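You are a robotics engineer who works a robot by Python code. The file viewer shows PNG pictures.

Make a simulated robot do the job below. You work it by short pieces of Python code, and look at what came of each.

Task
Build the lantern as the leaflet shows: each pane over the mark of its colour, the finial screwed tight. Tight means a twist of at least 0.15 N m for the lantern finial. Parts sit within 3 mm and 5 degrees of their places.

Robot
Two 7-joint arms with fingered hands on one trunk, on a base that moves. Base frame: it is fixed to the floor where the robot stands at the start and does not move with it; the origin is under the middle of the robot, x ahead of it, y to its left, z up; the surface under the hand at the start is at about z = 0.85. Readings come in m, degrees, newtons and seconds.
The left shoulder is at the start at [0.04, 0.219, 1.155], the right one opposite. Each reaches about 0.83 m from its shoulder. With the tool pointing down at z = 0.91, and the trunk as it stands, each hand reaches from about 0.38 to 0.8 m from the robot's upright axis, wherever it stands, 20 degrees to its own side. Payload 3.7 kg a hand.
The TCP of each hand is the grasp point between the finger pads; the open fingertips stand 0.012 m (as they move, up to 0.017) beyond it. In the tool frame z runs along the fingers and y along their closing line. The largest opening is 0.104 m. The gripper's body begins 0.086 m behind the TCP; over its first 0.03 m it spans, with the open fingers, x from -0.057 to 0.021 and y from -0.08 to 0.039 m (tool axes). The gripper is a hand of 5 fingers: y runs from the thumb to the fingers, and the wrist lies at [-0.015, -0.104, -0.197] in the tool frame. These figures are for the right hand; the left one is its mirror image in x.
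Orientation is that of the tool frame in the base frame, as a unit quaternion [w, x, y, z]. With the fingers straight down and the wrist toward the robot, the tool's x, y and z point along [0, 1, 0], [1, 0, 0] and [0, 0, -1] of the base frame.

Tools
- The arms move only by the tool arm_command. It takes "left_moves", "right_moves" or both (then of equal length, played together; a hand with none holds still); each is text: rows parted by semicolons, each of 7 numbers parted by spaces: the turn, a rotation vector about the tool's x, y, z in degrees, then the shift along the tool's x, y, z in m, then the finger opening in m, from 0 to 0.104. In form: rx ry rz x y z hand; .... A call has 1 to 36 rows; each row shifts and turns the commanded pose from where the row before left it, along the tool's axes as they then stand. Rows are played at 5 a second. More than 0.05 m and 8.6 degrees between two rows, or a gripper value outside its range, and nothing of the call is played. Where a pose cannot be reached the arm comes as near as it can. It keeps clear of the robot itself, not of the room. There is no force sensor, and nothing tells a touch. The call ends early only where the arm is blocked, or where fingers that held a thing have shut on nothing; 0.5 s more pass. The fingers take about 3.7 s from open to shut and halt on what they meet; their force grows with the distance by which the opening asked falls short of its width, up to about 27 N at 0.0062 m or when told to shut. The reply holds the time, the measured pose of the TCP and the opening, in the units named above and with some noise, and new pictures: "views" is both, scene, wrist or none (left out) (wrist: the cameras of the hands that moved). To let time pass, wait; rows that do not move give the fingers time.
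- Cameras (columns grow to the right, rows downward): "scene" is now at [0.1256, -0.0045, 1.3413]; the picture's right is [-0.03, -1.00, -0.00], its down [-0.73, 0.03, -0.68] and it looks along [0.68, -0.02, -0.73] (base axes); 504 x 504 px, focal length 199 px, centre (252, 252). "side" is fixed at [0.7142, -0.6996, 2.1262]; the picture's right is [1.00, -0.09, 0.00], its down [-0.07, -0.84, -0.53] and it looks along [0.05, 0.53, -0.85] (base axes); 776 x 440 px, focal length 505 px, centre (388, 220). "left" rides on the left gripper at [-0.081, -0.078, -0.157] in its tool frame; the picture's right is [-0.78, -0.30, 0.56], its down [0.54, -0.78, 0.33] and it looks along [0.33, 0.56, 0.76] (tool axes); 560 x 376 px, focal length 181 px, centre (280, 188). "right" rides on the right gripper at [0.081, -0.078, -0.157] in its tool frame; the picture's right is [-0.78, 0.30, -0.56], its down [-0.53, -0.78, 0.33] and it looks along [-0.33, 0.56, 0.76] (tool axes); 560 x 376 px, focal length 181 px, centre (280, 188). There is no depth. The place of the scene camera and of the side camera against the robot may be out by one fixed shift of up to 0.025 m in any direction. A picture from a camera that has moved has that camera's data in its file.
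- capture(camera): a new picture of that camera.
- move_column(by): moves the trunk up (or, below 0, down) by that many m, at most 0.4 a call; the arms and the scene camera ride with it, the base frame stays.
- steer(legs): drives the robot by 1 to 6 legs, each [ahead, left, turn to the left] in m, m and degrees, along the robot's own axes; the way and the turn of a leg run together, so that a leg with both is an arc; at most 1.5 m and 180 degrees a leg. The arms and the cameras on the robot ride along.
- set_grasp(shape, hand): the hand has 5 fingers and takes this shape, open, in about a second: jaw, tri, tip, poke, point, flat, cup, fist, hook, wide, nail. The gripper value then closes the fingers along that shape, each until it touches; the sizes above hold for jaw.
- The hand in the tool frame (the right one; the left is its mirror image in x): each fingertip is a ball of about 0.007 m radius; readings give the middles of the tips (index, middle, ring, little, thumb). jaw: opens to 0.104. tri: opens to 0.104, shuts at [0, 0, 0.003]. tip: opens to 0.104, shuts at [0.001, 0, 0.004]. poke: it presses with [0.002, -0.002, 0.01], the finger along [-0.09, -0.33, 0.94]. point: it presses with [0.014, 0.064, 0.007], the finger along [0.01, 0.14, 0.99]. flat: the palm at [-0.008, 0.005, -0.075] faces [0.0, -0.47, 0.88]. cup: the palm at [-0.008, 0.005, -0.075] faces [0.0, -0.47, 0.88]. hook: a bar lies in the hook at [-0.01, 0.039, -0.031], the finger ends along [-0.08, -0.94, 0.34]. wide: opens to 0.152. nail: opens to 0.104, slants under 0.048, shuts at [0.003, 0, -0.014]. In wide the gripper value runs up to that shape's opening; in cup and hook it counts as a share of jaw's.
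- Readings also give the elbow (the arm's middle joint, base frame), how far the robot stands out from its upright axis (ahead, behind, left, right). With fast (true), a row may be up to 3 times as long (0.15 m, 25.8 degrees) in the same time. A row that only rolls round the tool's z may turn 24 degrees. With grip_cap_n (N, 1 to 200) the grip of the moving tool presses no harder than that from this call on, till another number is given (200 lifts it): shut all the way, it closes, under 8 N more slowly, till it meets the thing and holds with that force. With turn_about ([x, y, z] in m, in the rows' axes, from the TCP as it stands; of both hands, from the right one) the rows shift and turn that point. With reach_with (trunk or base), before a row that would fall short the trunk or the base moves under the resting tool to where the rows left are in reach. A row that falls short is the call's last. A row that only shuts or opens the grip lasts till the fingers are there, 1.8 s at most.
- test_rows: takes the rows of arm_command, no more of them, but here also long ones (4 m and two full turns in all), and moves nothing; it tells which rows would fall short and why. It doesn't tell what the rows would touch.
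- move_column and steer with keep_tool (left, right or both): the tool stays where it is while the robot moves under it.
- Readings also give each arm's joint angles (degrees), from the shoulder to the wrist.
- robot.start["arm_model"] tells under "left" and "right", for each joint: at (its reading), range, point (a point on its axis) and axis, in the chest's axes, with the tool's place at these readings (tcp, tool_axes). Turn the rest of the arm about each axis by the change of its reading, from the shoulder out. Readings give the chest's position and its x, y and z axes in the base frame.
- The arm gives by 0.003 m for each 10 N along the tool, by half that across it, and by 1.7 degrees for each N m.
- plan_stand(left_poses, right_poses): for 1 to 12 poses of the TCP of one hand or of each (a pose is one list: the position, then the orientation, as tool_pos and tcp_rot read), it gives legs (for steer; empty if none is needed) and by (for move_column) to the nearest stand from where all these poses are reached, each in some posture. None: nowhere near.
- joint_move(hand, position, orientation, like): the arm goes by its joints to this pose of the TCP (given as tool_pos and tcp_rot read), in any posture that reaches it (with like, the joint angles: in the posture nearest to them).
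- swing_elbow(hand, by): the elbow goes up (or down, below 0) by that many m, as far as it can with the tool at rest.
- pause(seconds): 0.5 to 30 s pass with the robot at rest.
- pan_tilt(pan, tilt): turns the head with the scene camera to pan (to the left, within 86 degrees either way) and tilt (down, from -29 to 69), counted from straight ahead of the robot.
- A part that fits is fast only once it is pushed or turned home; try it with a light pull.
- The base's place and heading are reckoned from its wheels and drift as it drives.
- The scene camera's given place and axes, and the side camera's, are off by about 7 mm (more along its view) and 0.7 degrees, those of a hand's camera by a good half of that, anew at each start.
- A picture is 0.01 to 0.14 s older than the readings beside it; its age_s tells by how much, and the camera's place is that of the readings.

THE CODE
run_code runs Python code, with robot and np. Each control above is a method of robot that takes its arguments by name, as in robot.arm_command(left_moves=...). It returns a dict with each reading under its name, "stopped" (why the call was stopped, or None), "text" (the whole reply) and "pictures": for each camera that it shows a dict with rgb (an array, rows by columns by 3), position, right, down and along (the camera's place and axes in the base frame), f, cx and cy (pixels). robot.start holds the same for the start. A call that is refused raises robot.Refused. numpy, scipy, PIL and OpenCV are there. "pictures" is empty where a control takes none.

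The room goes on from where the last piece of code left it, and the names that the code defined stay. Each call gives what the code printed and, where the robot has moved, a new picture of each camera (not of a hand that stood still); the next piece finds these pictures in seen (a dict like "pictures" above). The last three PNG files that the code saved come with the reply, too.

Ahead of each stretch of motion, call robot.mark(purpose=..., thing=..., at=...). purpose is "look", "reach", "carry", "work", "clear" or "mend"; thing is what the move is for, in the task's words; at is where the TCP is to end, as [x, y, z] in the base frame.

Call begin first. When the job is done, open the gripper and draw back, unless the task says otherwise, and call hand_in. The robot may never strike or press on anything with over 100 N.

Request:
begin()

```text
The code runs in /workdir/runs/start0.
time: 0.0
left_tool_pos: [0.5761, 0.1255, 1.1573]
left_tcp_rot: [-0.001, 0.707, 0.707, 0.0]
left_width: 0.1037
left_shape: jaw
left_fingertips: [[-0.006, 0.0582, 0.0031], [0.0103, 0.0592, 0.0041], [0.0283, 0.0599, 0.0003], [0.0428, 0.0569, -0.0189], [-0.0001, -0.0585, 0.0024]]
left_joint angles: [100.5, 28.3, -67.5, 84.2, 65.8, -96.1, 50.1]
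left_elbow: [0.3225, 0.3519, 1.2157]
right_tool_pos: [0.5096, -0.3085, 1.1892]
right_tcp_rot: [0.0, 0.707, 0.707, -0.001]
right_width: 0.1035
right_shape: jaw
right_fingertips: [[0.0062, 0.0585, 0.0025], [-0.0108, 0.0586, 0.0038], [-0.0278, 0.0593, 0.0003], [-0.0427, 0.057, -0.0186], [-0.0008, -0.0585, 0.0015]]
right_joint angles: [92.4, 51.3, -45.9, 94.7, -110.4, 106.4, -147.7]
right_elbow: [0.2514, -0.4576, 1.1789]
trunk travel left (down, up): [-0.392, 0.079]
robot x, y, heading: [0.0003, 0.0046, 0.1]
stands out: [0.653, 0.348, 0.429, 0.537]
chest position: [0.0033, -0.0016, 1.1557]
chest axes: [[1.0, 0.0, -0.0027], [0.0, 1.0, 0.0008], [0.0027, -0.0008, 1.0]]
head pan, tilt: [-2.0, 47.2]
at 0 s; pictures: scene, right, left, side
```

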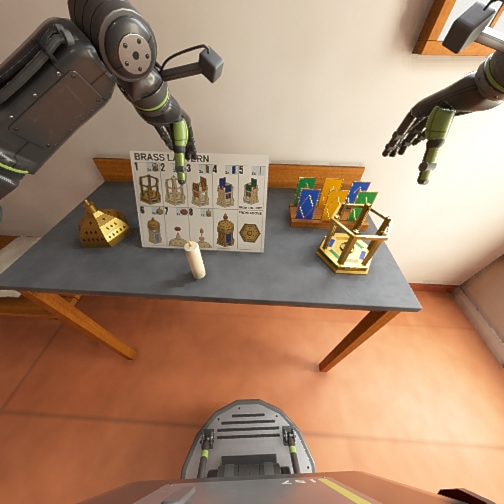

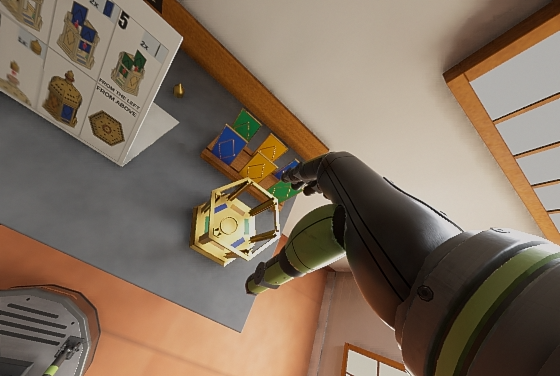

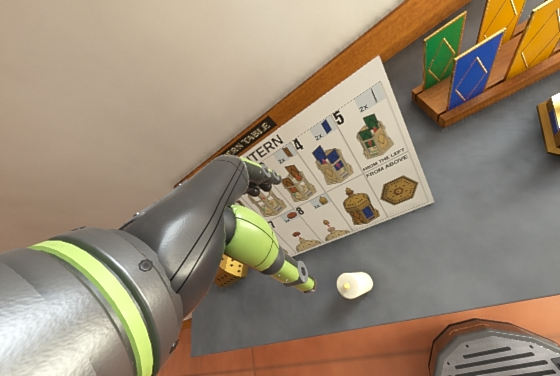

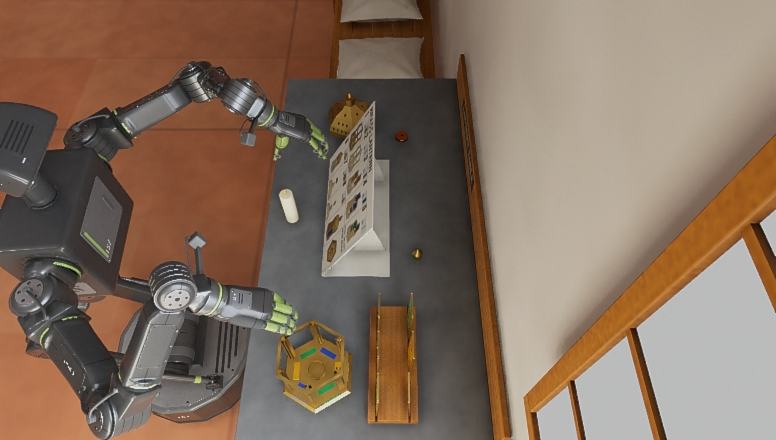

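```python
import numpy as np, cv2
from PIL import Image
print(robot.start.keys())
P=robot.start['pictures']
for k,v in P.items():
    print(k,{a:b for a,b in v.items() if a!='rgb'}, v['rgb'].shape)
def crop(p,box,s,name):
    im=Image.fromarray(p['rgb'] if isinstance(p,dict) else p).crop(box)
    im=im.resize((int(im.width*s),int(im.height*s)),Image.BICUBIC); im.save(name); return name
crop(P['scene'],(120,140,280,260),7,'a.png')
crop(P['left'],(220,50,450,260),5,'b.png')
crop(P['right'],(0,0,200,180),5,'c.png')
print(robot.start['arm_model'])
```

```text
dict_keys(['stopped', 'text', 'time', 'left_tool_pos', 'left_tcp_rot', 'left_width', 'left_shape', 'left_fingertips', 'left_joint angles', 'left_elbow', 'right_tool_pos', 'right_tcp_rot', 'right_width', 'right_shape', 'right_fingertips', 'right_joint angles', 'right_elbow', 'trunk travel left (down, up)', 'robot x, y, heading', 'stands out', 'chest position', 'chest axes', 'head pan, tilt', 'pictures', 'arm_model'])
scene {'position': array([ 0.1256, -0.0045,  1.3413]), 'right': array([-3.410e-02, -9.994e-01, -7.000e-04]), 'down': array([-0.7346,  0.0256, -0.678 ]), 'along': array([ 0.6777, -0.0226, -0.735 ]), 'f': 199.3, 'cx': 252.0, 'cy': 252.0, 'age_s': 0.041} (504, 504, 3)
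right {'position': array([ 0.4305, -0.2274,  1.348 ]), 'right': array([ 0.2977, -0.7759,  0.5561]), 'down': array([-0.7769, -0.5354, -0.3313]), 'along': array([ 0.5549, -0.3335, -0.7622]), 'f': 181.2, 'cx': 280.0, 'cy': 188.0, 'age_s': 0.021} (376, 560, 3)
left {'position': array([0.499 , 0.0429, 1.3146]), 'right': array([-0.2965, -0.7757, -0.5572]), 'down': array([-0.7781,  0.5345, -0.33  ]), 'along': array([ 0.5539,  0.3357, -0.762 ]), 'f': 181.2, 'cx': 280.0, 'cy': 188.0, 'age_s': 0.046} (376, 560, 3)
side {'position': array([ 0.7142, -0.6996,  2.1262]), 'right': array([ 0.9962, -0.0868,  0.    ]), 'down': array([-0.0734, -0.8429, -0.5331]), 'along': array([ 0.0463,  0.5311, -0.8461]), 'f': 505.2, 'cx': 388.0, 'cy': 220.0, 'age_s': 0.061} (440, 776, 3)
{'left': {'at': [100.46, 28.27, -67.45, 84.23, 65.82, -96.12, 50.08], 'range': [[-66.0, 170.0], [-23.0, 147.0], [-147.0, 147.0], [2.0, 144.0], [-164.0, 164.0], [-115.0, 115.0], [-172.0, 172.0]], 'point': [[0.037, 0.1516, 0.0006], [0.037, 0.2201, 0.0005], [0.1193, 0.2652, 0.0159], [0.3187, 0.3541, 0.061], [0.3769, 0.2938, 0.1075], [0.4654, 0.1422, 0.2015], [0.4986, 0.1422, 0.1577]], 'axis': [[0.0, -1.0, 0.0008], [-0.1841, 0.0008, 0.9829], [-0.8657, -0.4737, -0.1618], [0.3485, -0.3384, -0.8741], [-0.4445, 0.7613, -0.472], [-0.6101, -0.6431, -0.4628], [-0.6048, 0.0005, 0.7964]], 'slides': [False, False, False, False, False, False, False], 'tcp': [0.5706, 0.1271, 0.0046], 'tool_axes': [[-0.0011, 1.0, -0.0015], [1.0, 0.0011, 0.0037], [0.0037, -0.0015, -1.0]]}, 'right': {'at': [92.44, 51.28, -45.93, 94.74, -110.35, 106.38, -147.74], 'range': [[-66.0, 170.0], [-23.0, 147.0], [-147.0, 147.0], [2.0, 144.0], [-164.0, 164.0], [-115.0, 115.0], [-172.0, 172.0]], 'point': [[0.037, -0.1497, 0.0008], [0.037, -0.2182, 0.0009], [0.0964,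 -0.2924, 0.0036], [0.2457, -0.4567, 0.0244], [0.3036, -0.4234, 0.0932], [0.3982, -0.3213, 0.2355], [0.4315, -0.3214, 0.1917]], 'axis': [[0.0, -1.0, 0.0008], [0.0451, -0.0008, -0.999], [0.6248, -0.7802, 0.0289], [-0.5746, -0.4344, 0.6936], [0.4752, 0.513, 0.7149], [-0.4249, 0.8452, -0.324], [0.6051, -0.001, -0.7961]], 'slides': [False, False, False, False, False, False, False], 'tcp': [0.5034, -0.3065, 0.0387], 'tool_axes': [[0.0, 1.0, -0.0012], [1.0, 0.0, 0.0042], [0.0042, -0.0012, -1.0]]}}
at 0 s; pictures: a.png, b.png, c.png
```

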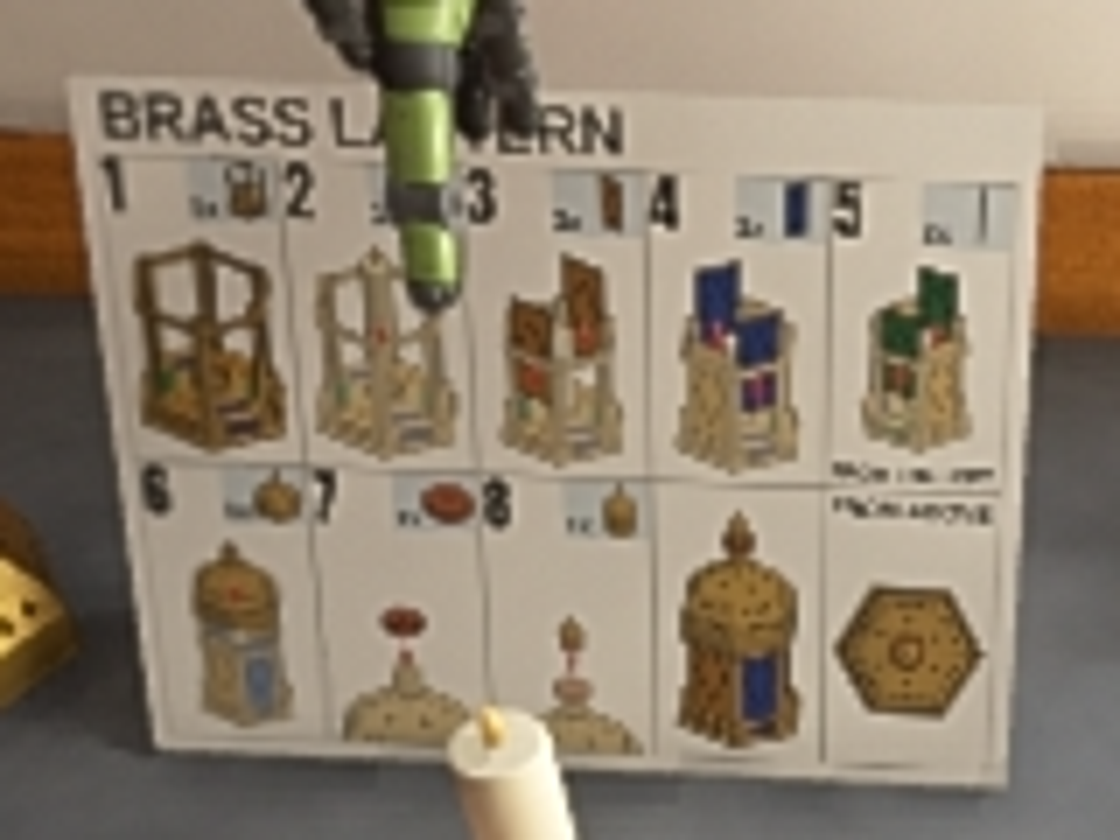

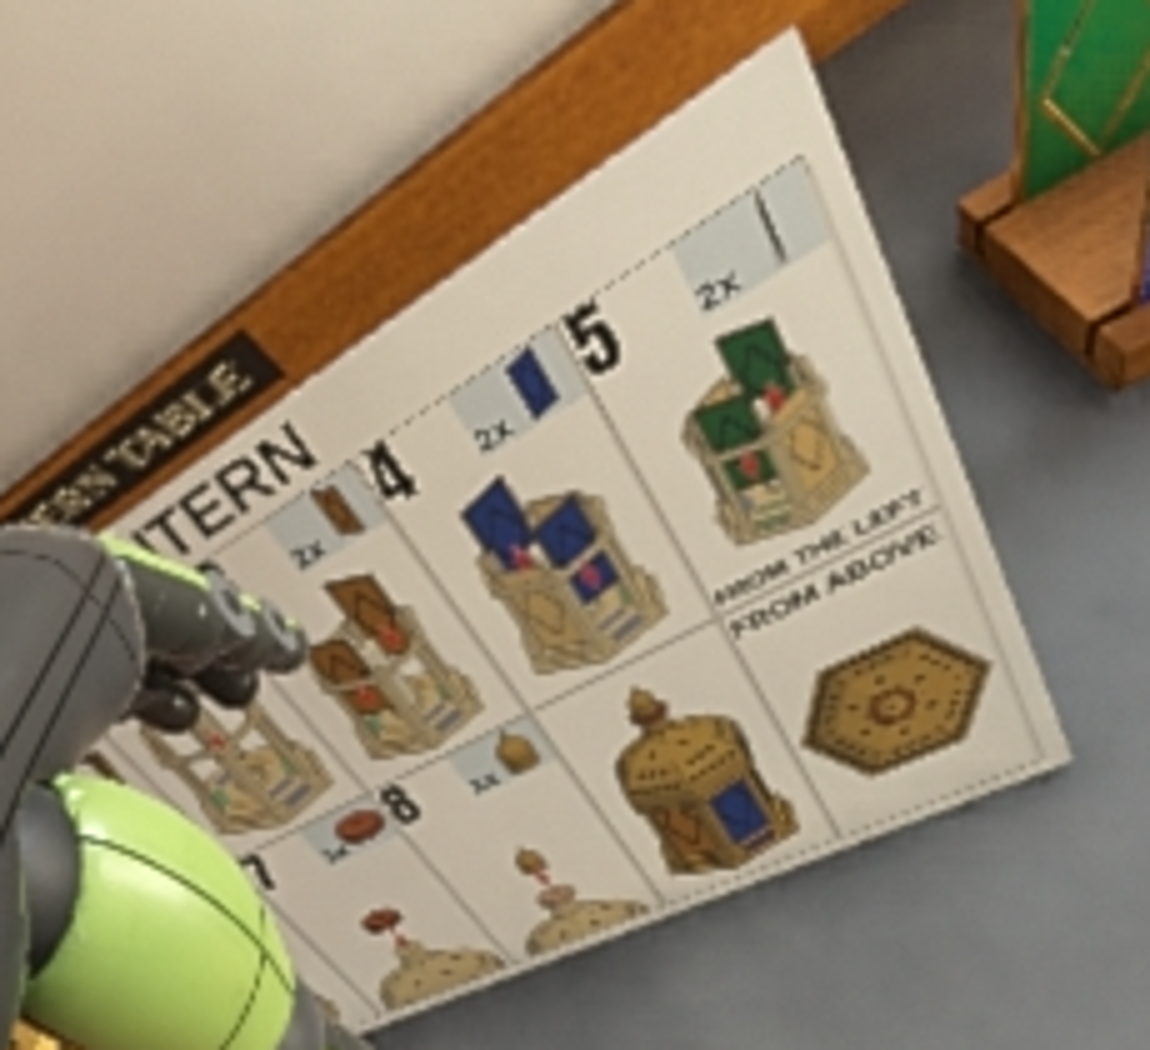

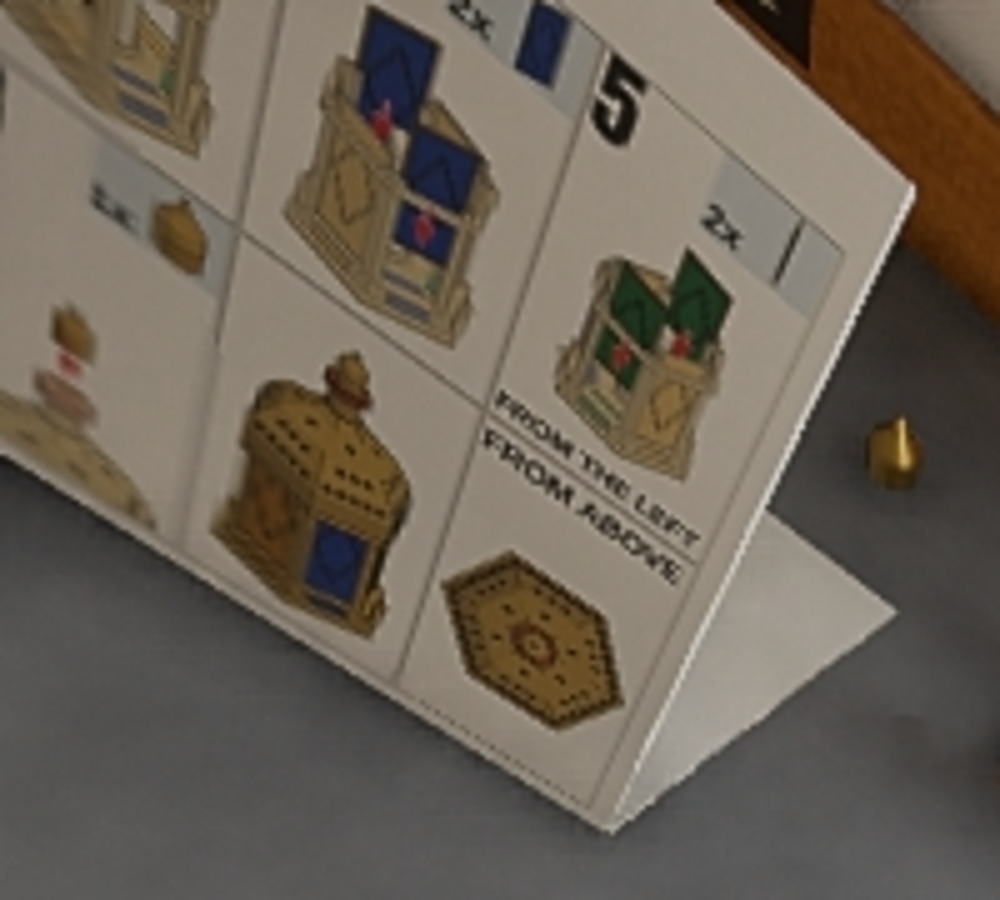

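```python
crop(P['side'],(260,280,440,440),6,'a.png')
crop(P['scene'],(280,165,410,285),8,'b.png')
crop(P['right'],(170,90,320,280),6,'c.png')
```

```text
at 0 s; pictures: a.png, b.png, c.png
```

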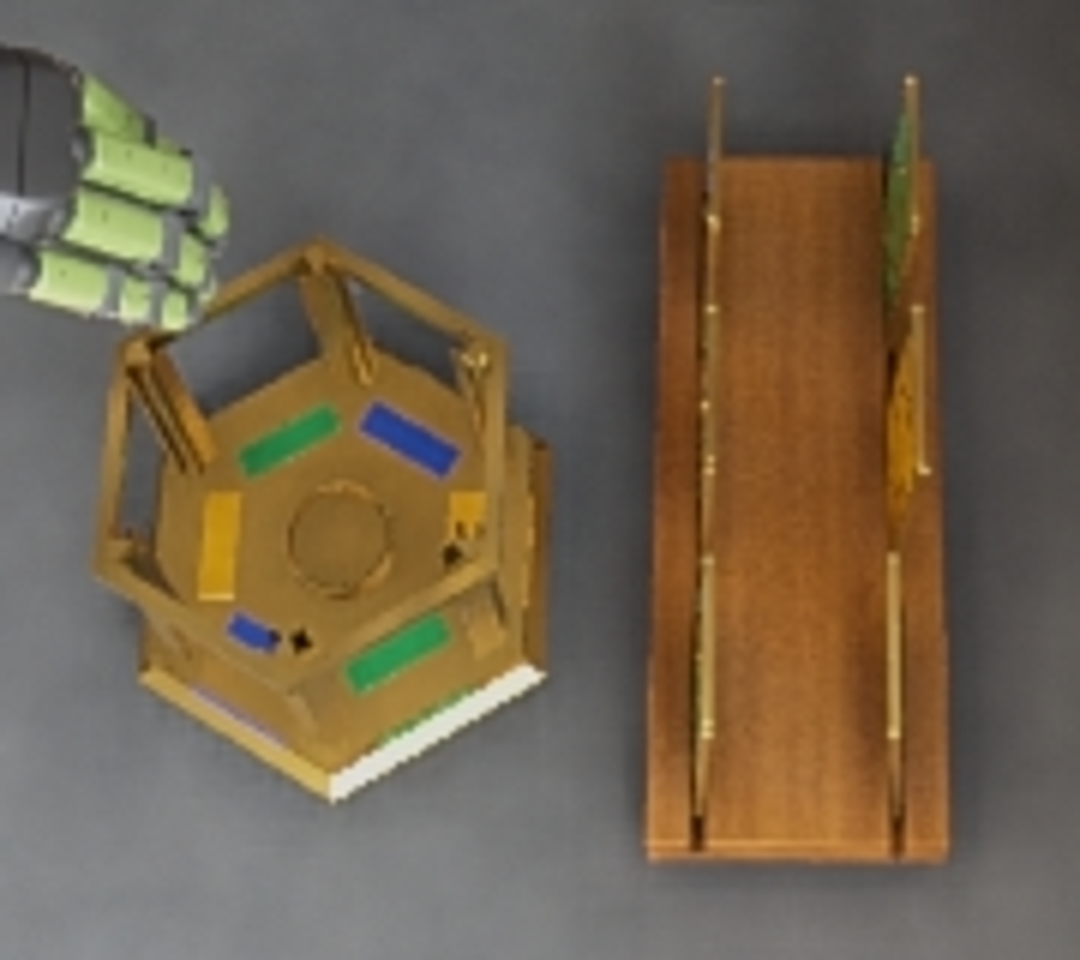

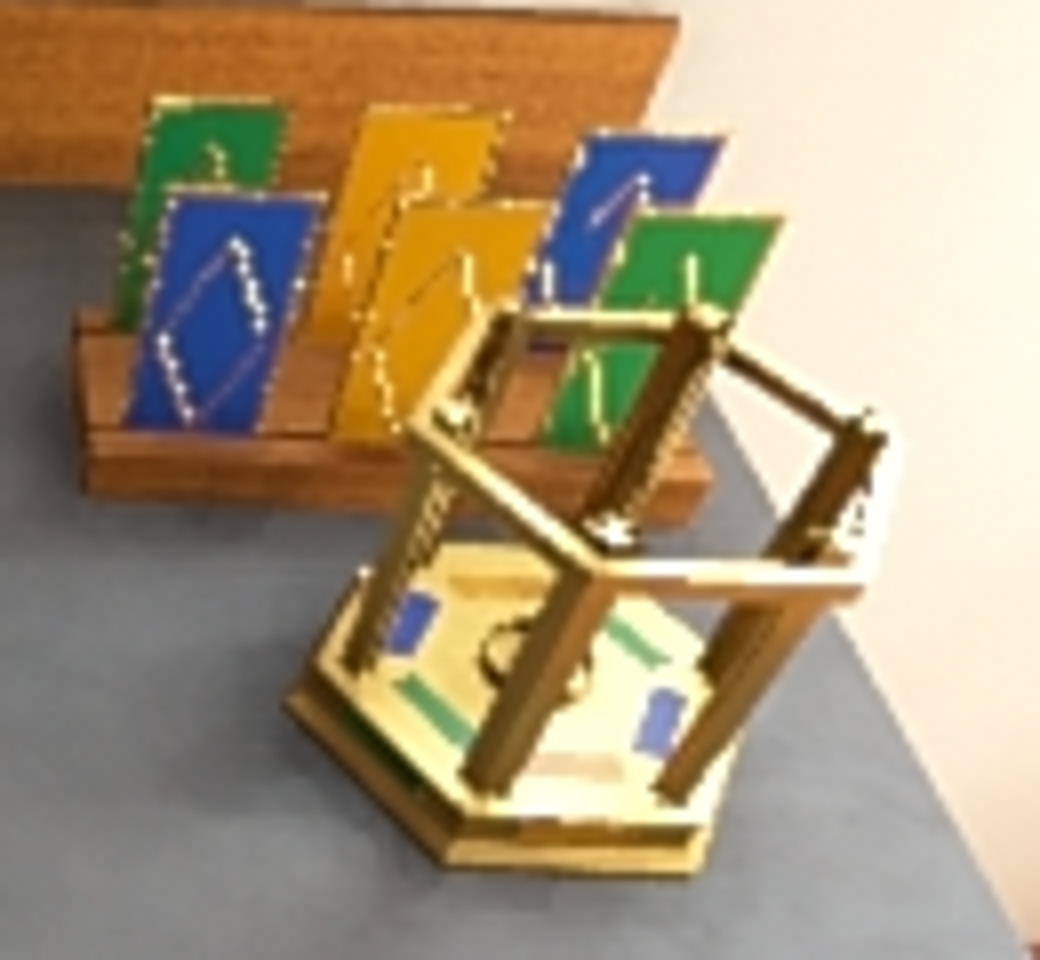

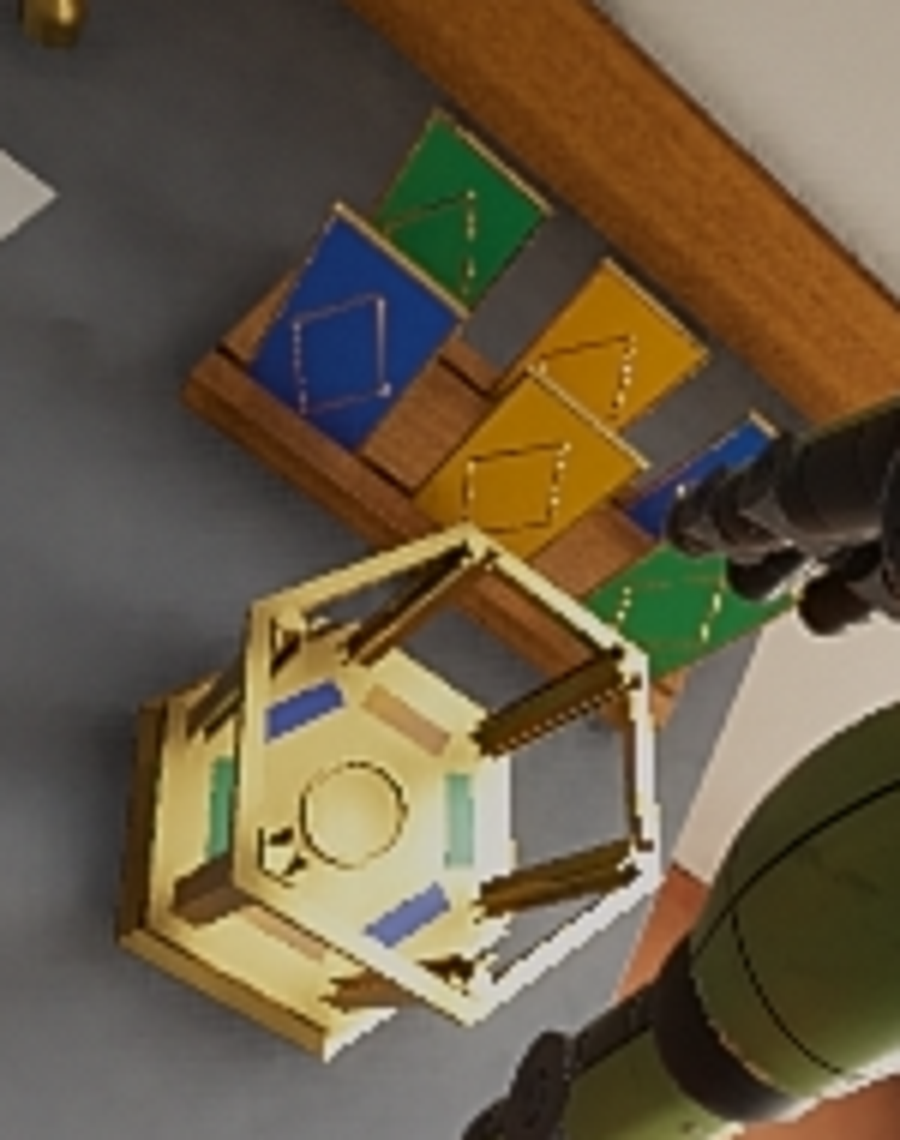

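```python
crop(P['side'],(260,70,460,280),5,'a.png')
crop(P['scene'],(60,180,220,300),7,'b.png')
crop(P['left'],(400,0,560,170),6,'c.png')
```

```text
at 0 s; pictures: a.png, b.png, c.png
```

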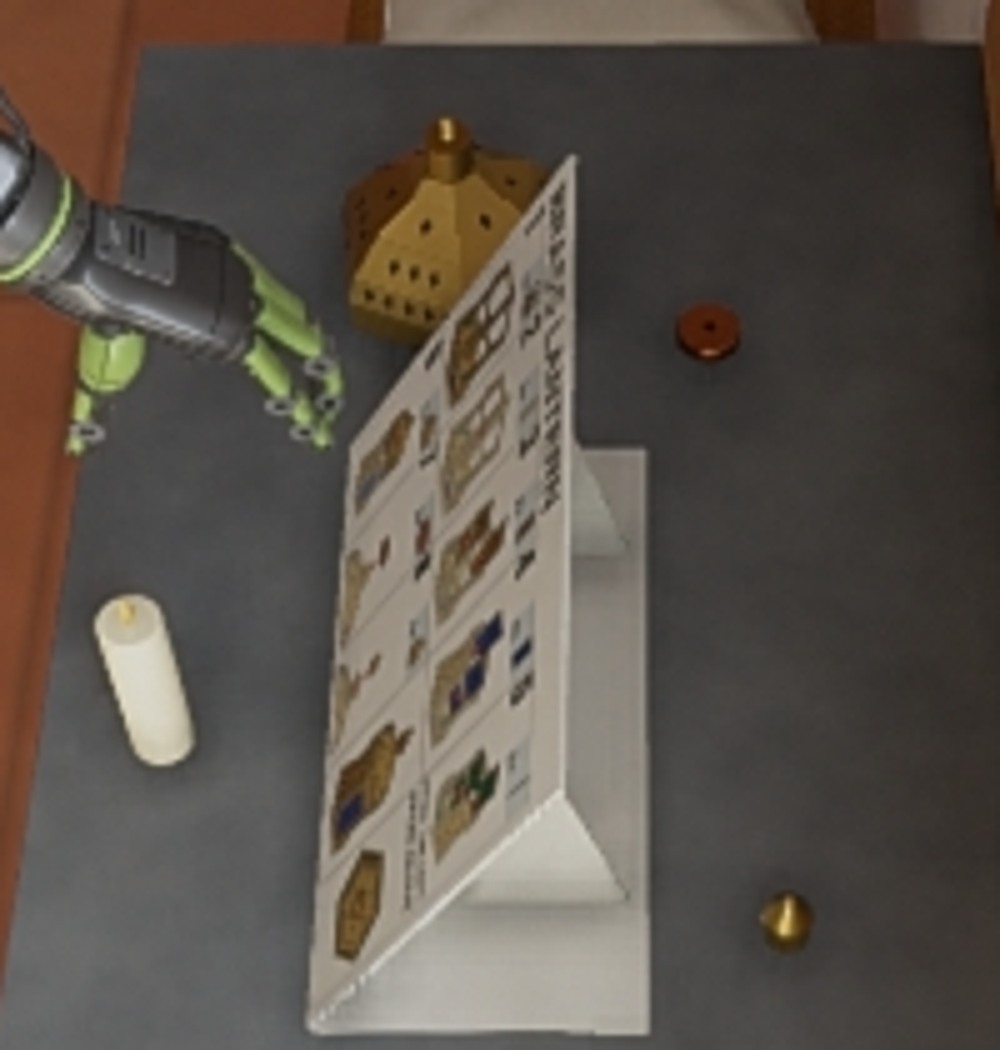

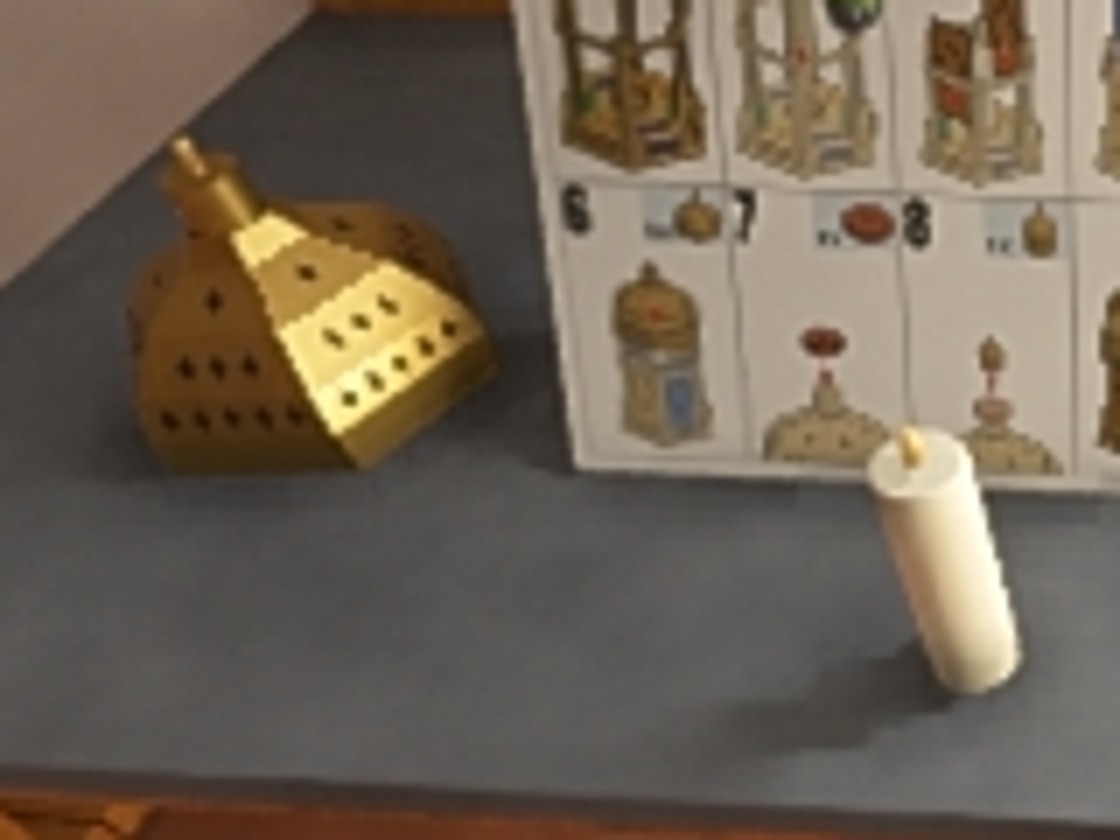

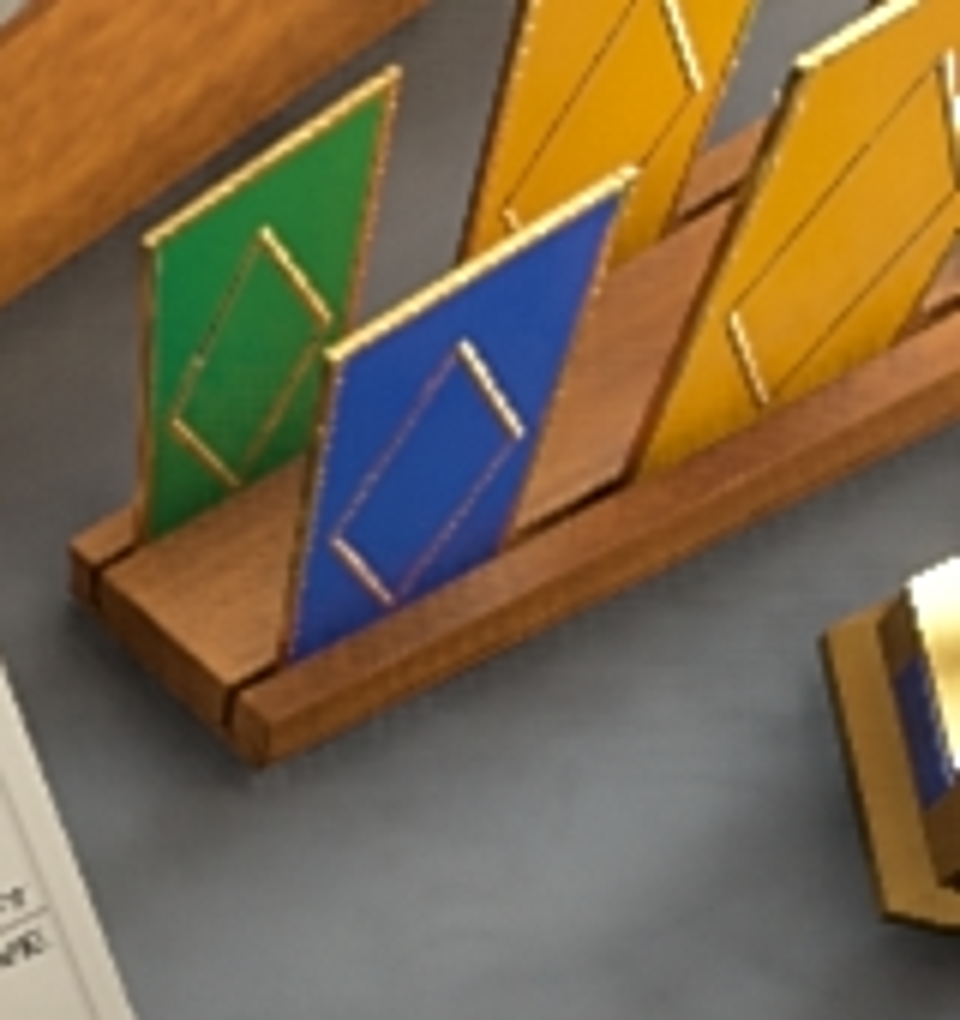

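```python
from scipy.spatial.transform import Rotation as Rot
from scipy.optimize import least_squares
def camR(p): return np.array([p['right'],p['down'],p['along']],float)
def proj(p,X):
    X=np.atleast_2d(X); c=(X-p['position'])@camR(p).T
    return np.c_[p['cx']+p['f']*c[:,0]/c[:,2],p['cy']+p['f']*c[:,1]/c[:,2]]
def ray(p,uv):
    d=camR(p).T@np.array([(uv[0]-p['cx'])/p['f'],(uv[1]-p['cy'])/p['f'],1]); return np.array(p['position']),d/np.linalg.norm(d)
def onz(p,uv,z):
    o,d=ray(p,uv); return o+d*(z-o[2])/d[2]
def tri(obs):
    A=np.zeros((3,3));b=np.zeros(3)
    for p,uv in obs:
        o,d=ray(p,uv);M=np.eye(3)-np.outer(d,d);A+=M;b+=M@o
    X=np.linalg.solve(A,b)
    return X,[np.round(proj(p,X)[0]-uv,1) for p,uv in obs]
def avg(cam,n=8):
    ims=[];ps=[]
    for i in range(n):
        r=robot.capture(camera=cam);p=r['pictures'][cam];ims.append(p['rgb'].astype(float));ps.append(p)
    q=dict(p);q['rgb']=np.clip(np.mean(ims,0)+.5,0,255).astype(np.uint8)
    for k in ['position','right','down','along']: q[k]=np.mean([p[k] for p in ps],0)
    q['r']={k:v for k,v in r.items() if k!='pictures'}
    return q
np.set_printoptions(precision=4,suppress=True,linewidth=150)
A0={c:avg(c) for c in ['scene','side','left','right']}
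print(A0['right']['r'])
for c in A0: print(c,A0[c]['position'],A0[c]['along'])
def U(box,s): return lambda x,y:np.array([box[0]+x/s,box[1]+y/s])
sd=U((260,280),6);sc=U((280,165),8);rt=U((170,90),6);lf=U((400,0),6)
S,D,L,R=[A0[c] for c in ['scene','side','left','right']]
print('blue front L',tri([(D,sd(718,78)),(S,sc(168,188)),(R,rt(338,205)),(L,lf(332,352))]))
print('blue front R',tri([(D,sd(712,220)),(S,sc(328,195)),(R,rt(468,315)),(L,lf(635,172))]))
print('hand only',tri([(R,rt(338,205)),(L,lf(332,352))]),tri([(R,rt(468,315)),(L,lf(635,172))]))
print('green back L',tri([(D,sd(911,78)),(S,sc(153,100)),(R,rt(438,110)),(L,lf(147,240))]))
print('rack corner',tri([(D,sd(668,158)),(S,sc(85,455)),(R,rt(185,385)),(L,lf(270,730))]))
print('rack corner low',tri([(S,sc(88,498)),(R,rt(185,408)),(L,lf(262,768))]))
print('ring',tri([(D,sd(320,235)),(S,sc(408,420)),(R,rt(250,605))]))
print('ring',tri([(D,sd(120,338)),(S,sc(598,577)),(R,rt(235,880))]))
print('socket',tri([(D,sd(340,540)),(S,sc(535,662)),(R,rt(352,813))]))
```

```text
{'stopped': None, 'text': 'taken', 'taken': ''}
scene [ 0.1256 -0.0045  1.3413] [ 0.6777 -0.0226 -0.735 ]
side [ 0.7142 -0.6996  2.1262] [ 0.0463  0.5311 -0.8461]
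left [0.499  0.0429 1.3146] [ 0.5539  0.3357 -0.762 ]
right [ 0.4305 -0.2274  1.348 ] [ 0.5549 -0.3335 -0.7622]
blue front L (array([ 0.7421, -0.1933,  0.9953]), [array([ 1.7, -1.3]), array([ 0.5, -2.2]), array([-1. ,  3.4]), array([0.1, 1.9])])
blue front R (array([ 0.7341, -0.2567,  0.9963]), [array([ 1.5, -0.2]), array([-0.3, -2.5]), array([-1.5,  3.4]), array([0.5, 0.9])])
hand only (array([ 0.7422, -0.1912,  1.0034]), [array([-0.7,  0.8]), array([-0.6, -1.4])]) (array([ 0.7357, -0.2543,  1.0026]), [array([-1. ,  1.1]), array([-0.8, -2.4])])
green back L (array([ 0.8196, -0.2008,  0.9962]), [array([ 1.6, -1.2]), array([ 0.1, -2.3]), array([-1.3,  3.4]), array([0.8, 1. ])])
rack corner (array([ 0.718 , -0.1742,  0.8667]), [array([ 0.9, -0.6]), array([ 0.9, -1. ]), array([-0.4,  0.9]), array([-0.8,  1.9])])
rack corner low (array([ 0.7253, -0.1788,  0.8343]), [array([ 0.2, -1. ]), array([-0.1,  1.5]), array([-1.8,  0.9])])
ring (array([ 0.5805, -0.2465,  0.9906]), [array([ 1.7, -0.6]), array([ 0. , -1.3]), array([-1.4,  3.2])])
ring (array([ 0.5014, -0.2845,  0.9876]), [array([1.3, 1. ]), array([-0.5, -1.8]), array([-2.6,  2.9])])
socket (array([ 0.5731, -0.3337,  0.8703]), [array([1.7, 0.1]), array([ 0.4, -1.2]), array([-1.9,  2. ])])
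at 0 s; pictures: none, as the robot has not moved
```

```python
def Rq(q): return Rot.from_quat([q[1],q[2],q[3],q[0]]).as_matrix()
def qR(M):
    q=Rot.from_matrix(M).as_quat(); return [q[3],q[0],q[1],q[2]]
def tips(r,h): return np.array(r[h+'_tool_pos'])+np.array(r[h+'_fingertips'])@Rq(r[h+'_tcp_rot']).T
def view(p,box,s,name,pts=None,lines=None,gain=1.0,gamma=1.0,uv=None):
    im=Image.fromarray(p['rgb']).crop(box);im=np.array(im.resize((int(im.width*s),int(im.height*s)),Image.BICUBIC))
    im=np.clip(255*(im/255.*gain)**gamma,0,255).astype(np.uint8)
    o=np.array(box[:2])
    if lines is not None:
        for l in lines:
            q=(proj(p,np.array(l))-o)*s-.5
            cv2.polylines(im,[np.round(q*16).astype(np.int32)],False,(255,0,255),1,cv2.LINE_AA,4)
    if pts is not None:
        for q in (proj(p,np.array(pts))-o)*s-.5: cv2.circle(im,tuple(int(v) for v in np.round(q)),3,(255,0,0),-1)
    if uv is not None:
        for q in (np.array(uv)-o)*s-.5: cv2.circle(im,tuple(int(v) for v in np.round(q)),2,(0,255,255),-1)
    if name: Image.fromarray(im).save(name)
    return im
r0=robot.start
T=np.r_[tips(r0,'left'),tips(r0,'right')]
a=view(D,(260,110,340,180),7,None,T);b=view(D,(230,280,310,350),7,None,T)
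c=view(S,(145,125,225,195),7,None,T);d=view(S,(370,120,450,190),7,None,T)
Image.fromarray(np.vstack([np.hstack([a,b]),np.hstack([c,d])])).save('a.png')
view(R,(230,140,360,310),6,'b.png',tips(r0,'right'),gamma=.6)
view(L,(200,140,330,310),6,'c.png',tips(r0,'left'))
```

```text
at 0 s; pictures: a.png, b.png, c.png
```

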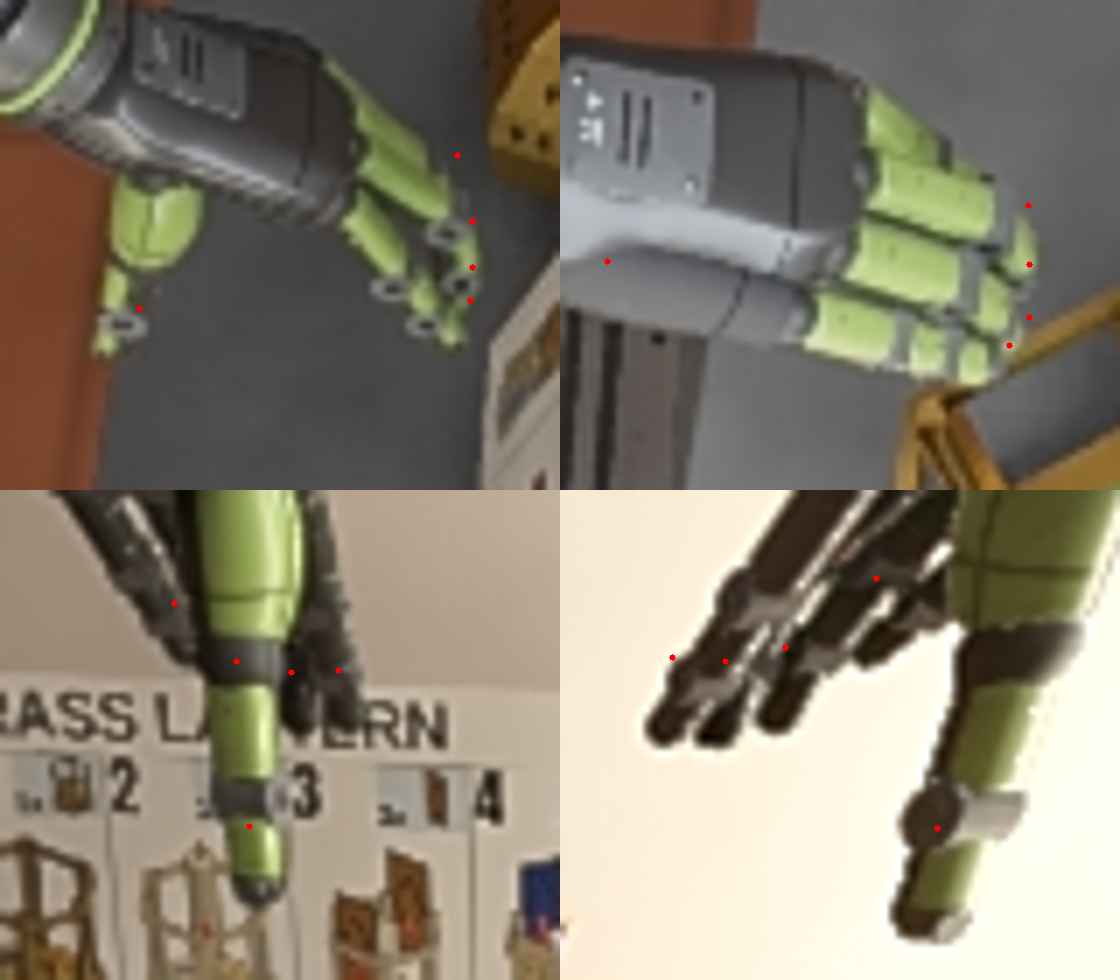

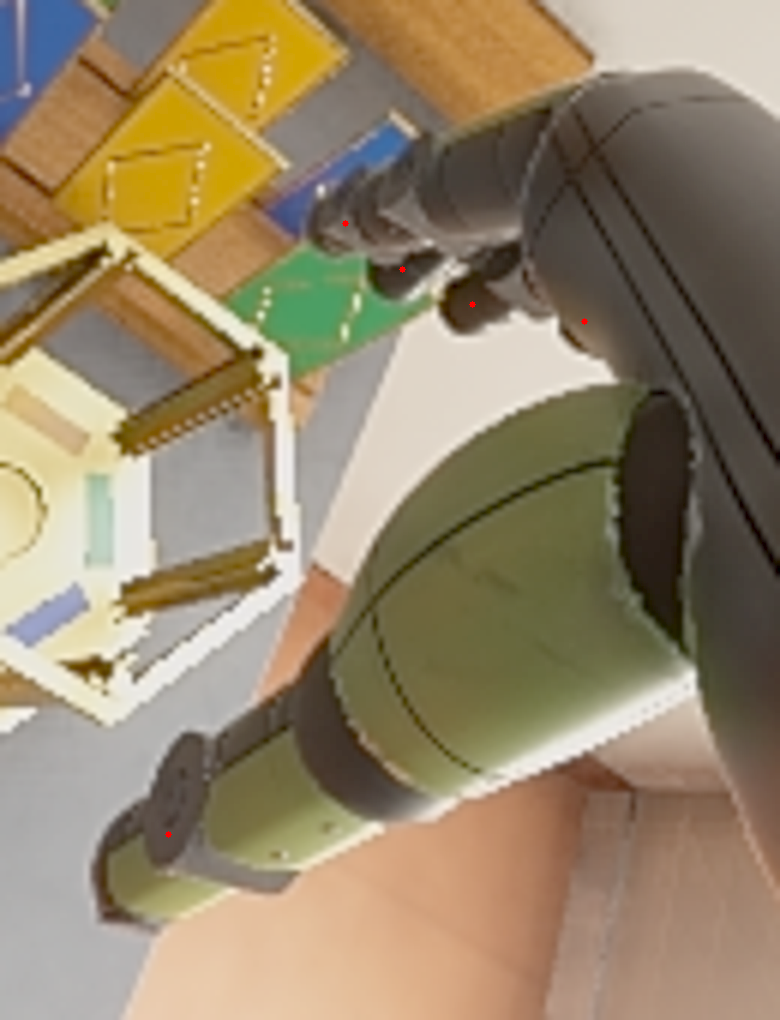

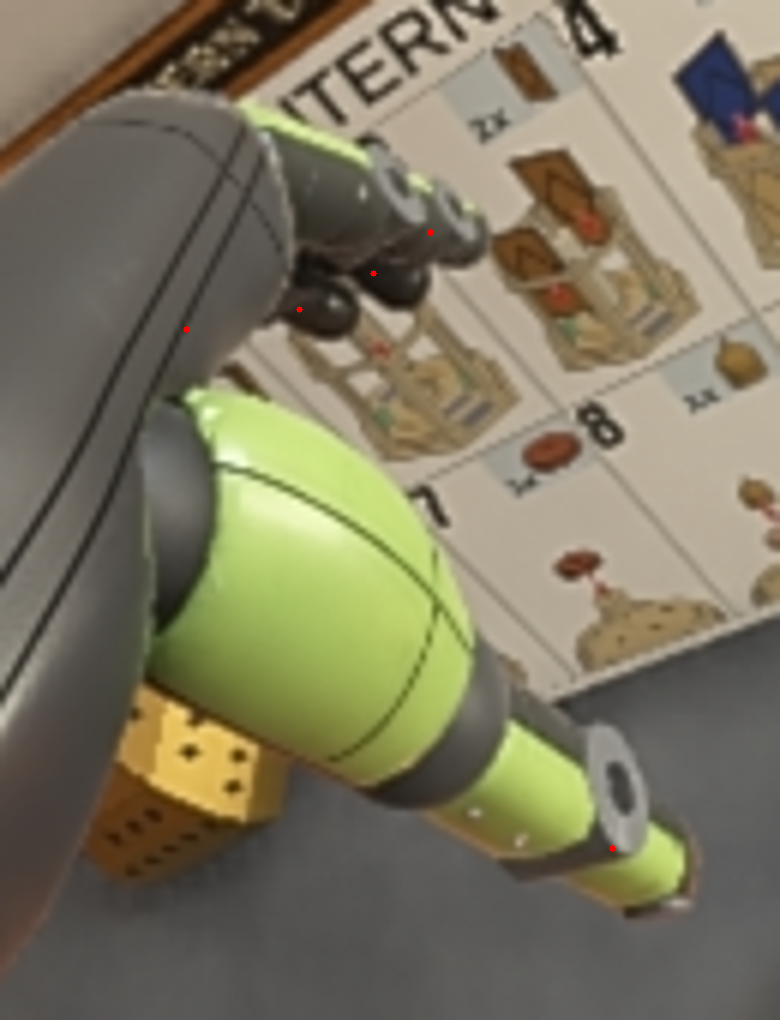

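```python
def corr(p,e,shift=np.zeros(3)):
    M=Rot.from_matrix(camR(p)).as_matrix();q=dict(p)
    q['position']=p['position']+M.T@e[:3]+shift
    M2=Rot.from_rotvec(e[3:]).as_matrix().T@M
    q['right'],q['down'],q['along']=M2;return q
s1=U((120,140),7);l1=U((220,50),5);r1=U((0,0),5);d1=U((260,70),5);s2=U((60,180),7)
OB={
'bL':dict(side=sd(718,78),scene=sc(168,188),right=rt(338,205),left=lf(332,352)),
'bR':dict(side=sd(712,220),scene=sc(328,195),right=rt(468,315),left=lf(635,172)),
'gL':dict(side=sd(911,78),scene=sc(153,100),right=rt(438,110),left=lf(147,240)),
'gR':dict(side=sd(913,222),scene=sc(293,103),right=rt(553,210),left=lf(397,70)),
'aL':dict(side=sd(710,308),scene=sc(403,203),right=rt(532,368),left=lf(800,65)),
'aR':dict(side=sd(708,470),right=rt(648,465)),
'a2L':dict(side=sd(917,308),scene=sc(370,108),right=rt(608,260)),
'a2R':dict(side=sd(922,470),scene=sc(510,113),right=rt(710,352)),
'b2L':dict(side=sd(893,555),scene=sc(585,133),right=rt(755,413)),
'b2R':dict(side=sd(894,738),scene=sc(730,137)),
'g2L':dict(side=sd(707,558),scene=sc(635,212)),
'g2R':dict(side=sd(706,738),scene=sc(790,217)),
'rackc':dict(side=sd(668,158),scene=sc(85,455),right=rt(185,385),left=lf(270,730)),
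'rackb':dict(side=sd(935,158),scene=sc(72,312),left=lf(68,545)),
'ring1':dict(side=sd(320,235),scene=sc(408,420),right=rt(250,605)),
'ring2':dict(side=sd(120,338),scene=sc(598,577),right=rt(235,880)),
'ring3':dict(side=sd(93,570),scene=sc(870,580),right=rt(470,1025)),
'ring0':dict(side=sd(508,338),scene=sc(495,305),right=rt(465,523)),
'socket':dict(side=sd(340,540),scene=sc(535,662),right=rt(352,813)),
'TL':dict(scene=s1(68,77),side=d1(573,153)),
'TR':dict(scene=s1(1045,108),side=d1(563,797),left=l1(795,25),right=r1(915,188)),
'BR':dict(scene=s1(1005,787),side=d1(308,1028),left=l1(1072,762),right=r1(612,832)),
'BL':dict(scene=s1(157,750),side=d1(350,442)),
'foot':dict(side=d1(648,1033),right=r1(897,612)),
'fintip':dict(side=d1(787,893),right=r1(903,417)),
'wick':dict(side=d1(127,600),scene=s2(910,428)),
'candletop':dict(side=d1(128,620),scene=s2(918,465)),
'stud':dict(side=d1(448,122),scene=s2(180,143)),
}
TR_,TL_=tips(r0,'right'),tips(r0,'left')
m1=U((370-560/7,120-70),7);m2=U((145,125-70),7);m3=U((260,110),7);m4=U((230,140),6);m5=U((200,140),6)
KN=[('scene',TR_[0],m1(663,728)),('scene',TR_[1],m1(714,730)),('scene',TR_[2],m1(777,715)),('scene',TR_[3],m1(872,648)),
('scene',TL_[0],m2(345,712)),('scene',TL_[1],m2(298,718)),('side',TL_[0],m3(452,335)),
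('right',TR_[1],m4(392,272)),('right',TR_[2],m4(465,308)),('left',TL_[1],m5(403,283)),('left',TL_[2],m5(332,312))]
cams=['scene','side','left','right'];names=list(OB)
X0=np.array([tri([(A0[c],u) for c,u in OB[n].items()])[0] for n in names])
def unpack(x): return {c:corr(A0[c],x[6*i:6*i+6],x[24:27] if i<2 else np.zeros(3)) for i,c in enumerate(cams)},x[27:].reshape(-1,3)
def res(x):
    C,X=unpack(x);o=[]
    for n,Xi in zip(names,X):
        for c,u in OB[n].items(): o+=list((proj(C[c],Xi)[0]-u)/.4)
    for c,Xi,u in KN:o+=list((proj(C[c],Xi)[0]-u)/1.0)
    for i in range(4):
        k=1 if i<2 else .55
        o+=list(x[6*i:6*i+3]/(.005*k))+list(x[6*i+3:6*i+6]/(np.radians(.5)*k))
    o+=list(x[24:27]/.015)
    return np.array(o)
sol=least_squares(res,np.r_[np.zeros(27),X0.ravel()],loss='soft_l1',x_scale=.01)
C0,X=unpack(sol.x);E0=sol.x[:27].copy();PT=dict(zip(names,X))
print(sol.x[:24].reshape(4,6),sol.x[24:27],np.std(sol.fun))
for n in names:print(n,PT[n])
for n,u in [('ring',d1(709,327)),('fin',d1(787,925))]:print(n,onz(C0['side'],u,.858))
print('table',[onz(C0['scene'],u,.85) for u in [(0,285),(421,308),(104,181),(363,190)]])
print('legs',[onz(C0['scene'],u,0) for u in [(133,357),(323,369)]],onz(C0['scene'],(250,400),.2))
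print('wall',[onz(C0['side'],u,.85) for u in [(457,80),(492,438)]])
```

```text
[[-0.0007  0.0013  0.0011  0.0008  0.0066 -0.0076]
 [ 0.001  -0.0012 -0.0029 -0.0018 -0.0013 -0.0002]
 [-0.0051 -0.0003 -0.0041  0.0054 -0.0018 -0.0049]
 [ 0.0034 -0.0011  0.0026 -0.0025 -0.0068  0.0053]] [0.0085 0.0026 0.0147] 0.8287771439747468
bL [ 0.746  -0.1928  1.005 ]
bR [ 0.738  -0.2554  1.0056]
gL [ 0.8245 -0.2     1.0048]
gR [ 0.8171 -0.2627  1.0064]
aL [ 0.737  -0.289   1.0034]
aR [ 0.7298 -0.3526  1.0051]
a2L [ 0.8154 -0.2965  1.0052]
a2R [ 0.8102 -0.3597  1.0046]
b2L [ 0.7959 -0.3908  1.004 ]
b2R [ 0.7894 -0.4554  1.0025]
g2L [ 0.7266 -0.3856  1.0033]
g2R [ 0.7214 -0.4499  1.0032]
rackc [ 0.7213 -0.1739  0.8793]
rackb [ 0.8408 -0.185   0.8807]
ring1 [ 0.5838 -0.2456  1.0045]
ring2 [ 0.506  -0.2835  1.004 ]
ring3 [ 0.4983 -0.3704  1.0045]
ring0 [ 0.6555 -0.2952  1.0054]
socket [ 0.5766 -0.3323  0.8856]
TL [0.7746 0.343  1.1173]
TR [ 0.7398 -0.0747  1.117 ]
BR [ 0.5905 -0.0606  0.8559]
BL [0.6241 0.3562 0.8589]
foot [ 0.7806 -0.0771  0.8535]
fintip [ 0.8636 -0.0221  0.8993]
wick [0.5078 0.1432 0.9952]
candletop [0.5055 0.1431 0.9776]
stud [0.7032 0.5066 0.9936]
ring [0.8668 0.4368 0.858 ]
fin [ 0.8659 -0.0193  0.858 ]
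table [array([0.4853, 0.7256, 0.85  ]), array([ 0.3779, -0.4806,  0.85  ]), array([1.1072, 0.712 , 0.85  ]), array([ 0.9984, -0.5769,  0.85  ])]
legs [array([0.5176, 0.7107, 0.    ]), array([ 0.416 , -0.4506,  0.    ])] [ 0.258  -0.0067  0.2   ]
wall [array([1.0958, 0.6925, 0.85  ]), array([ 0.9861, -0.5199,  0.85  ])]
at 0 s; pictures: none, as the robot has not moved
```

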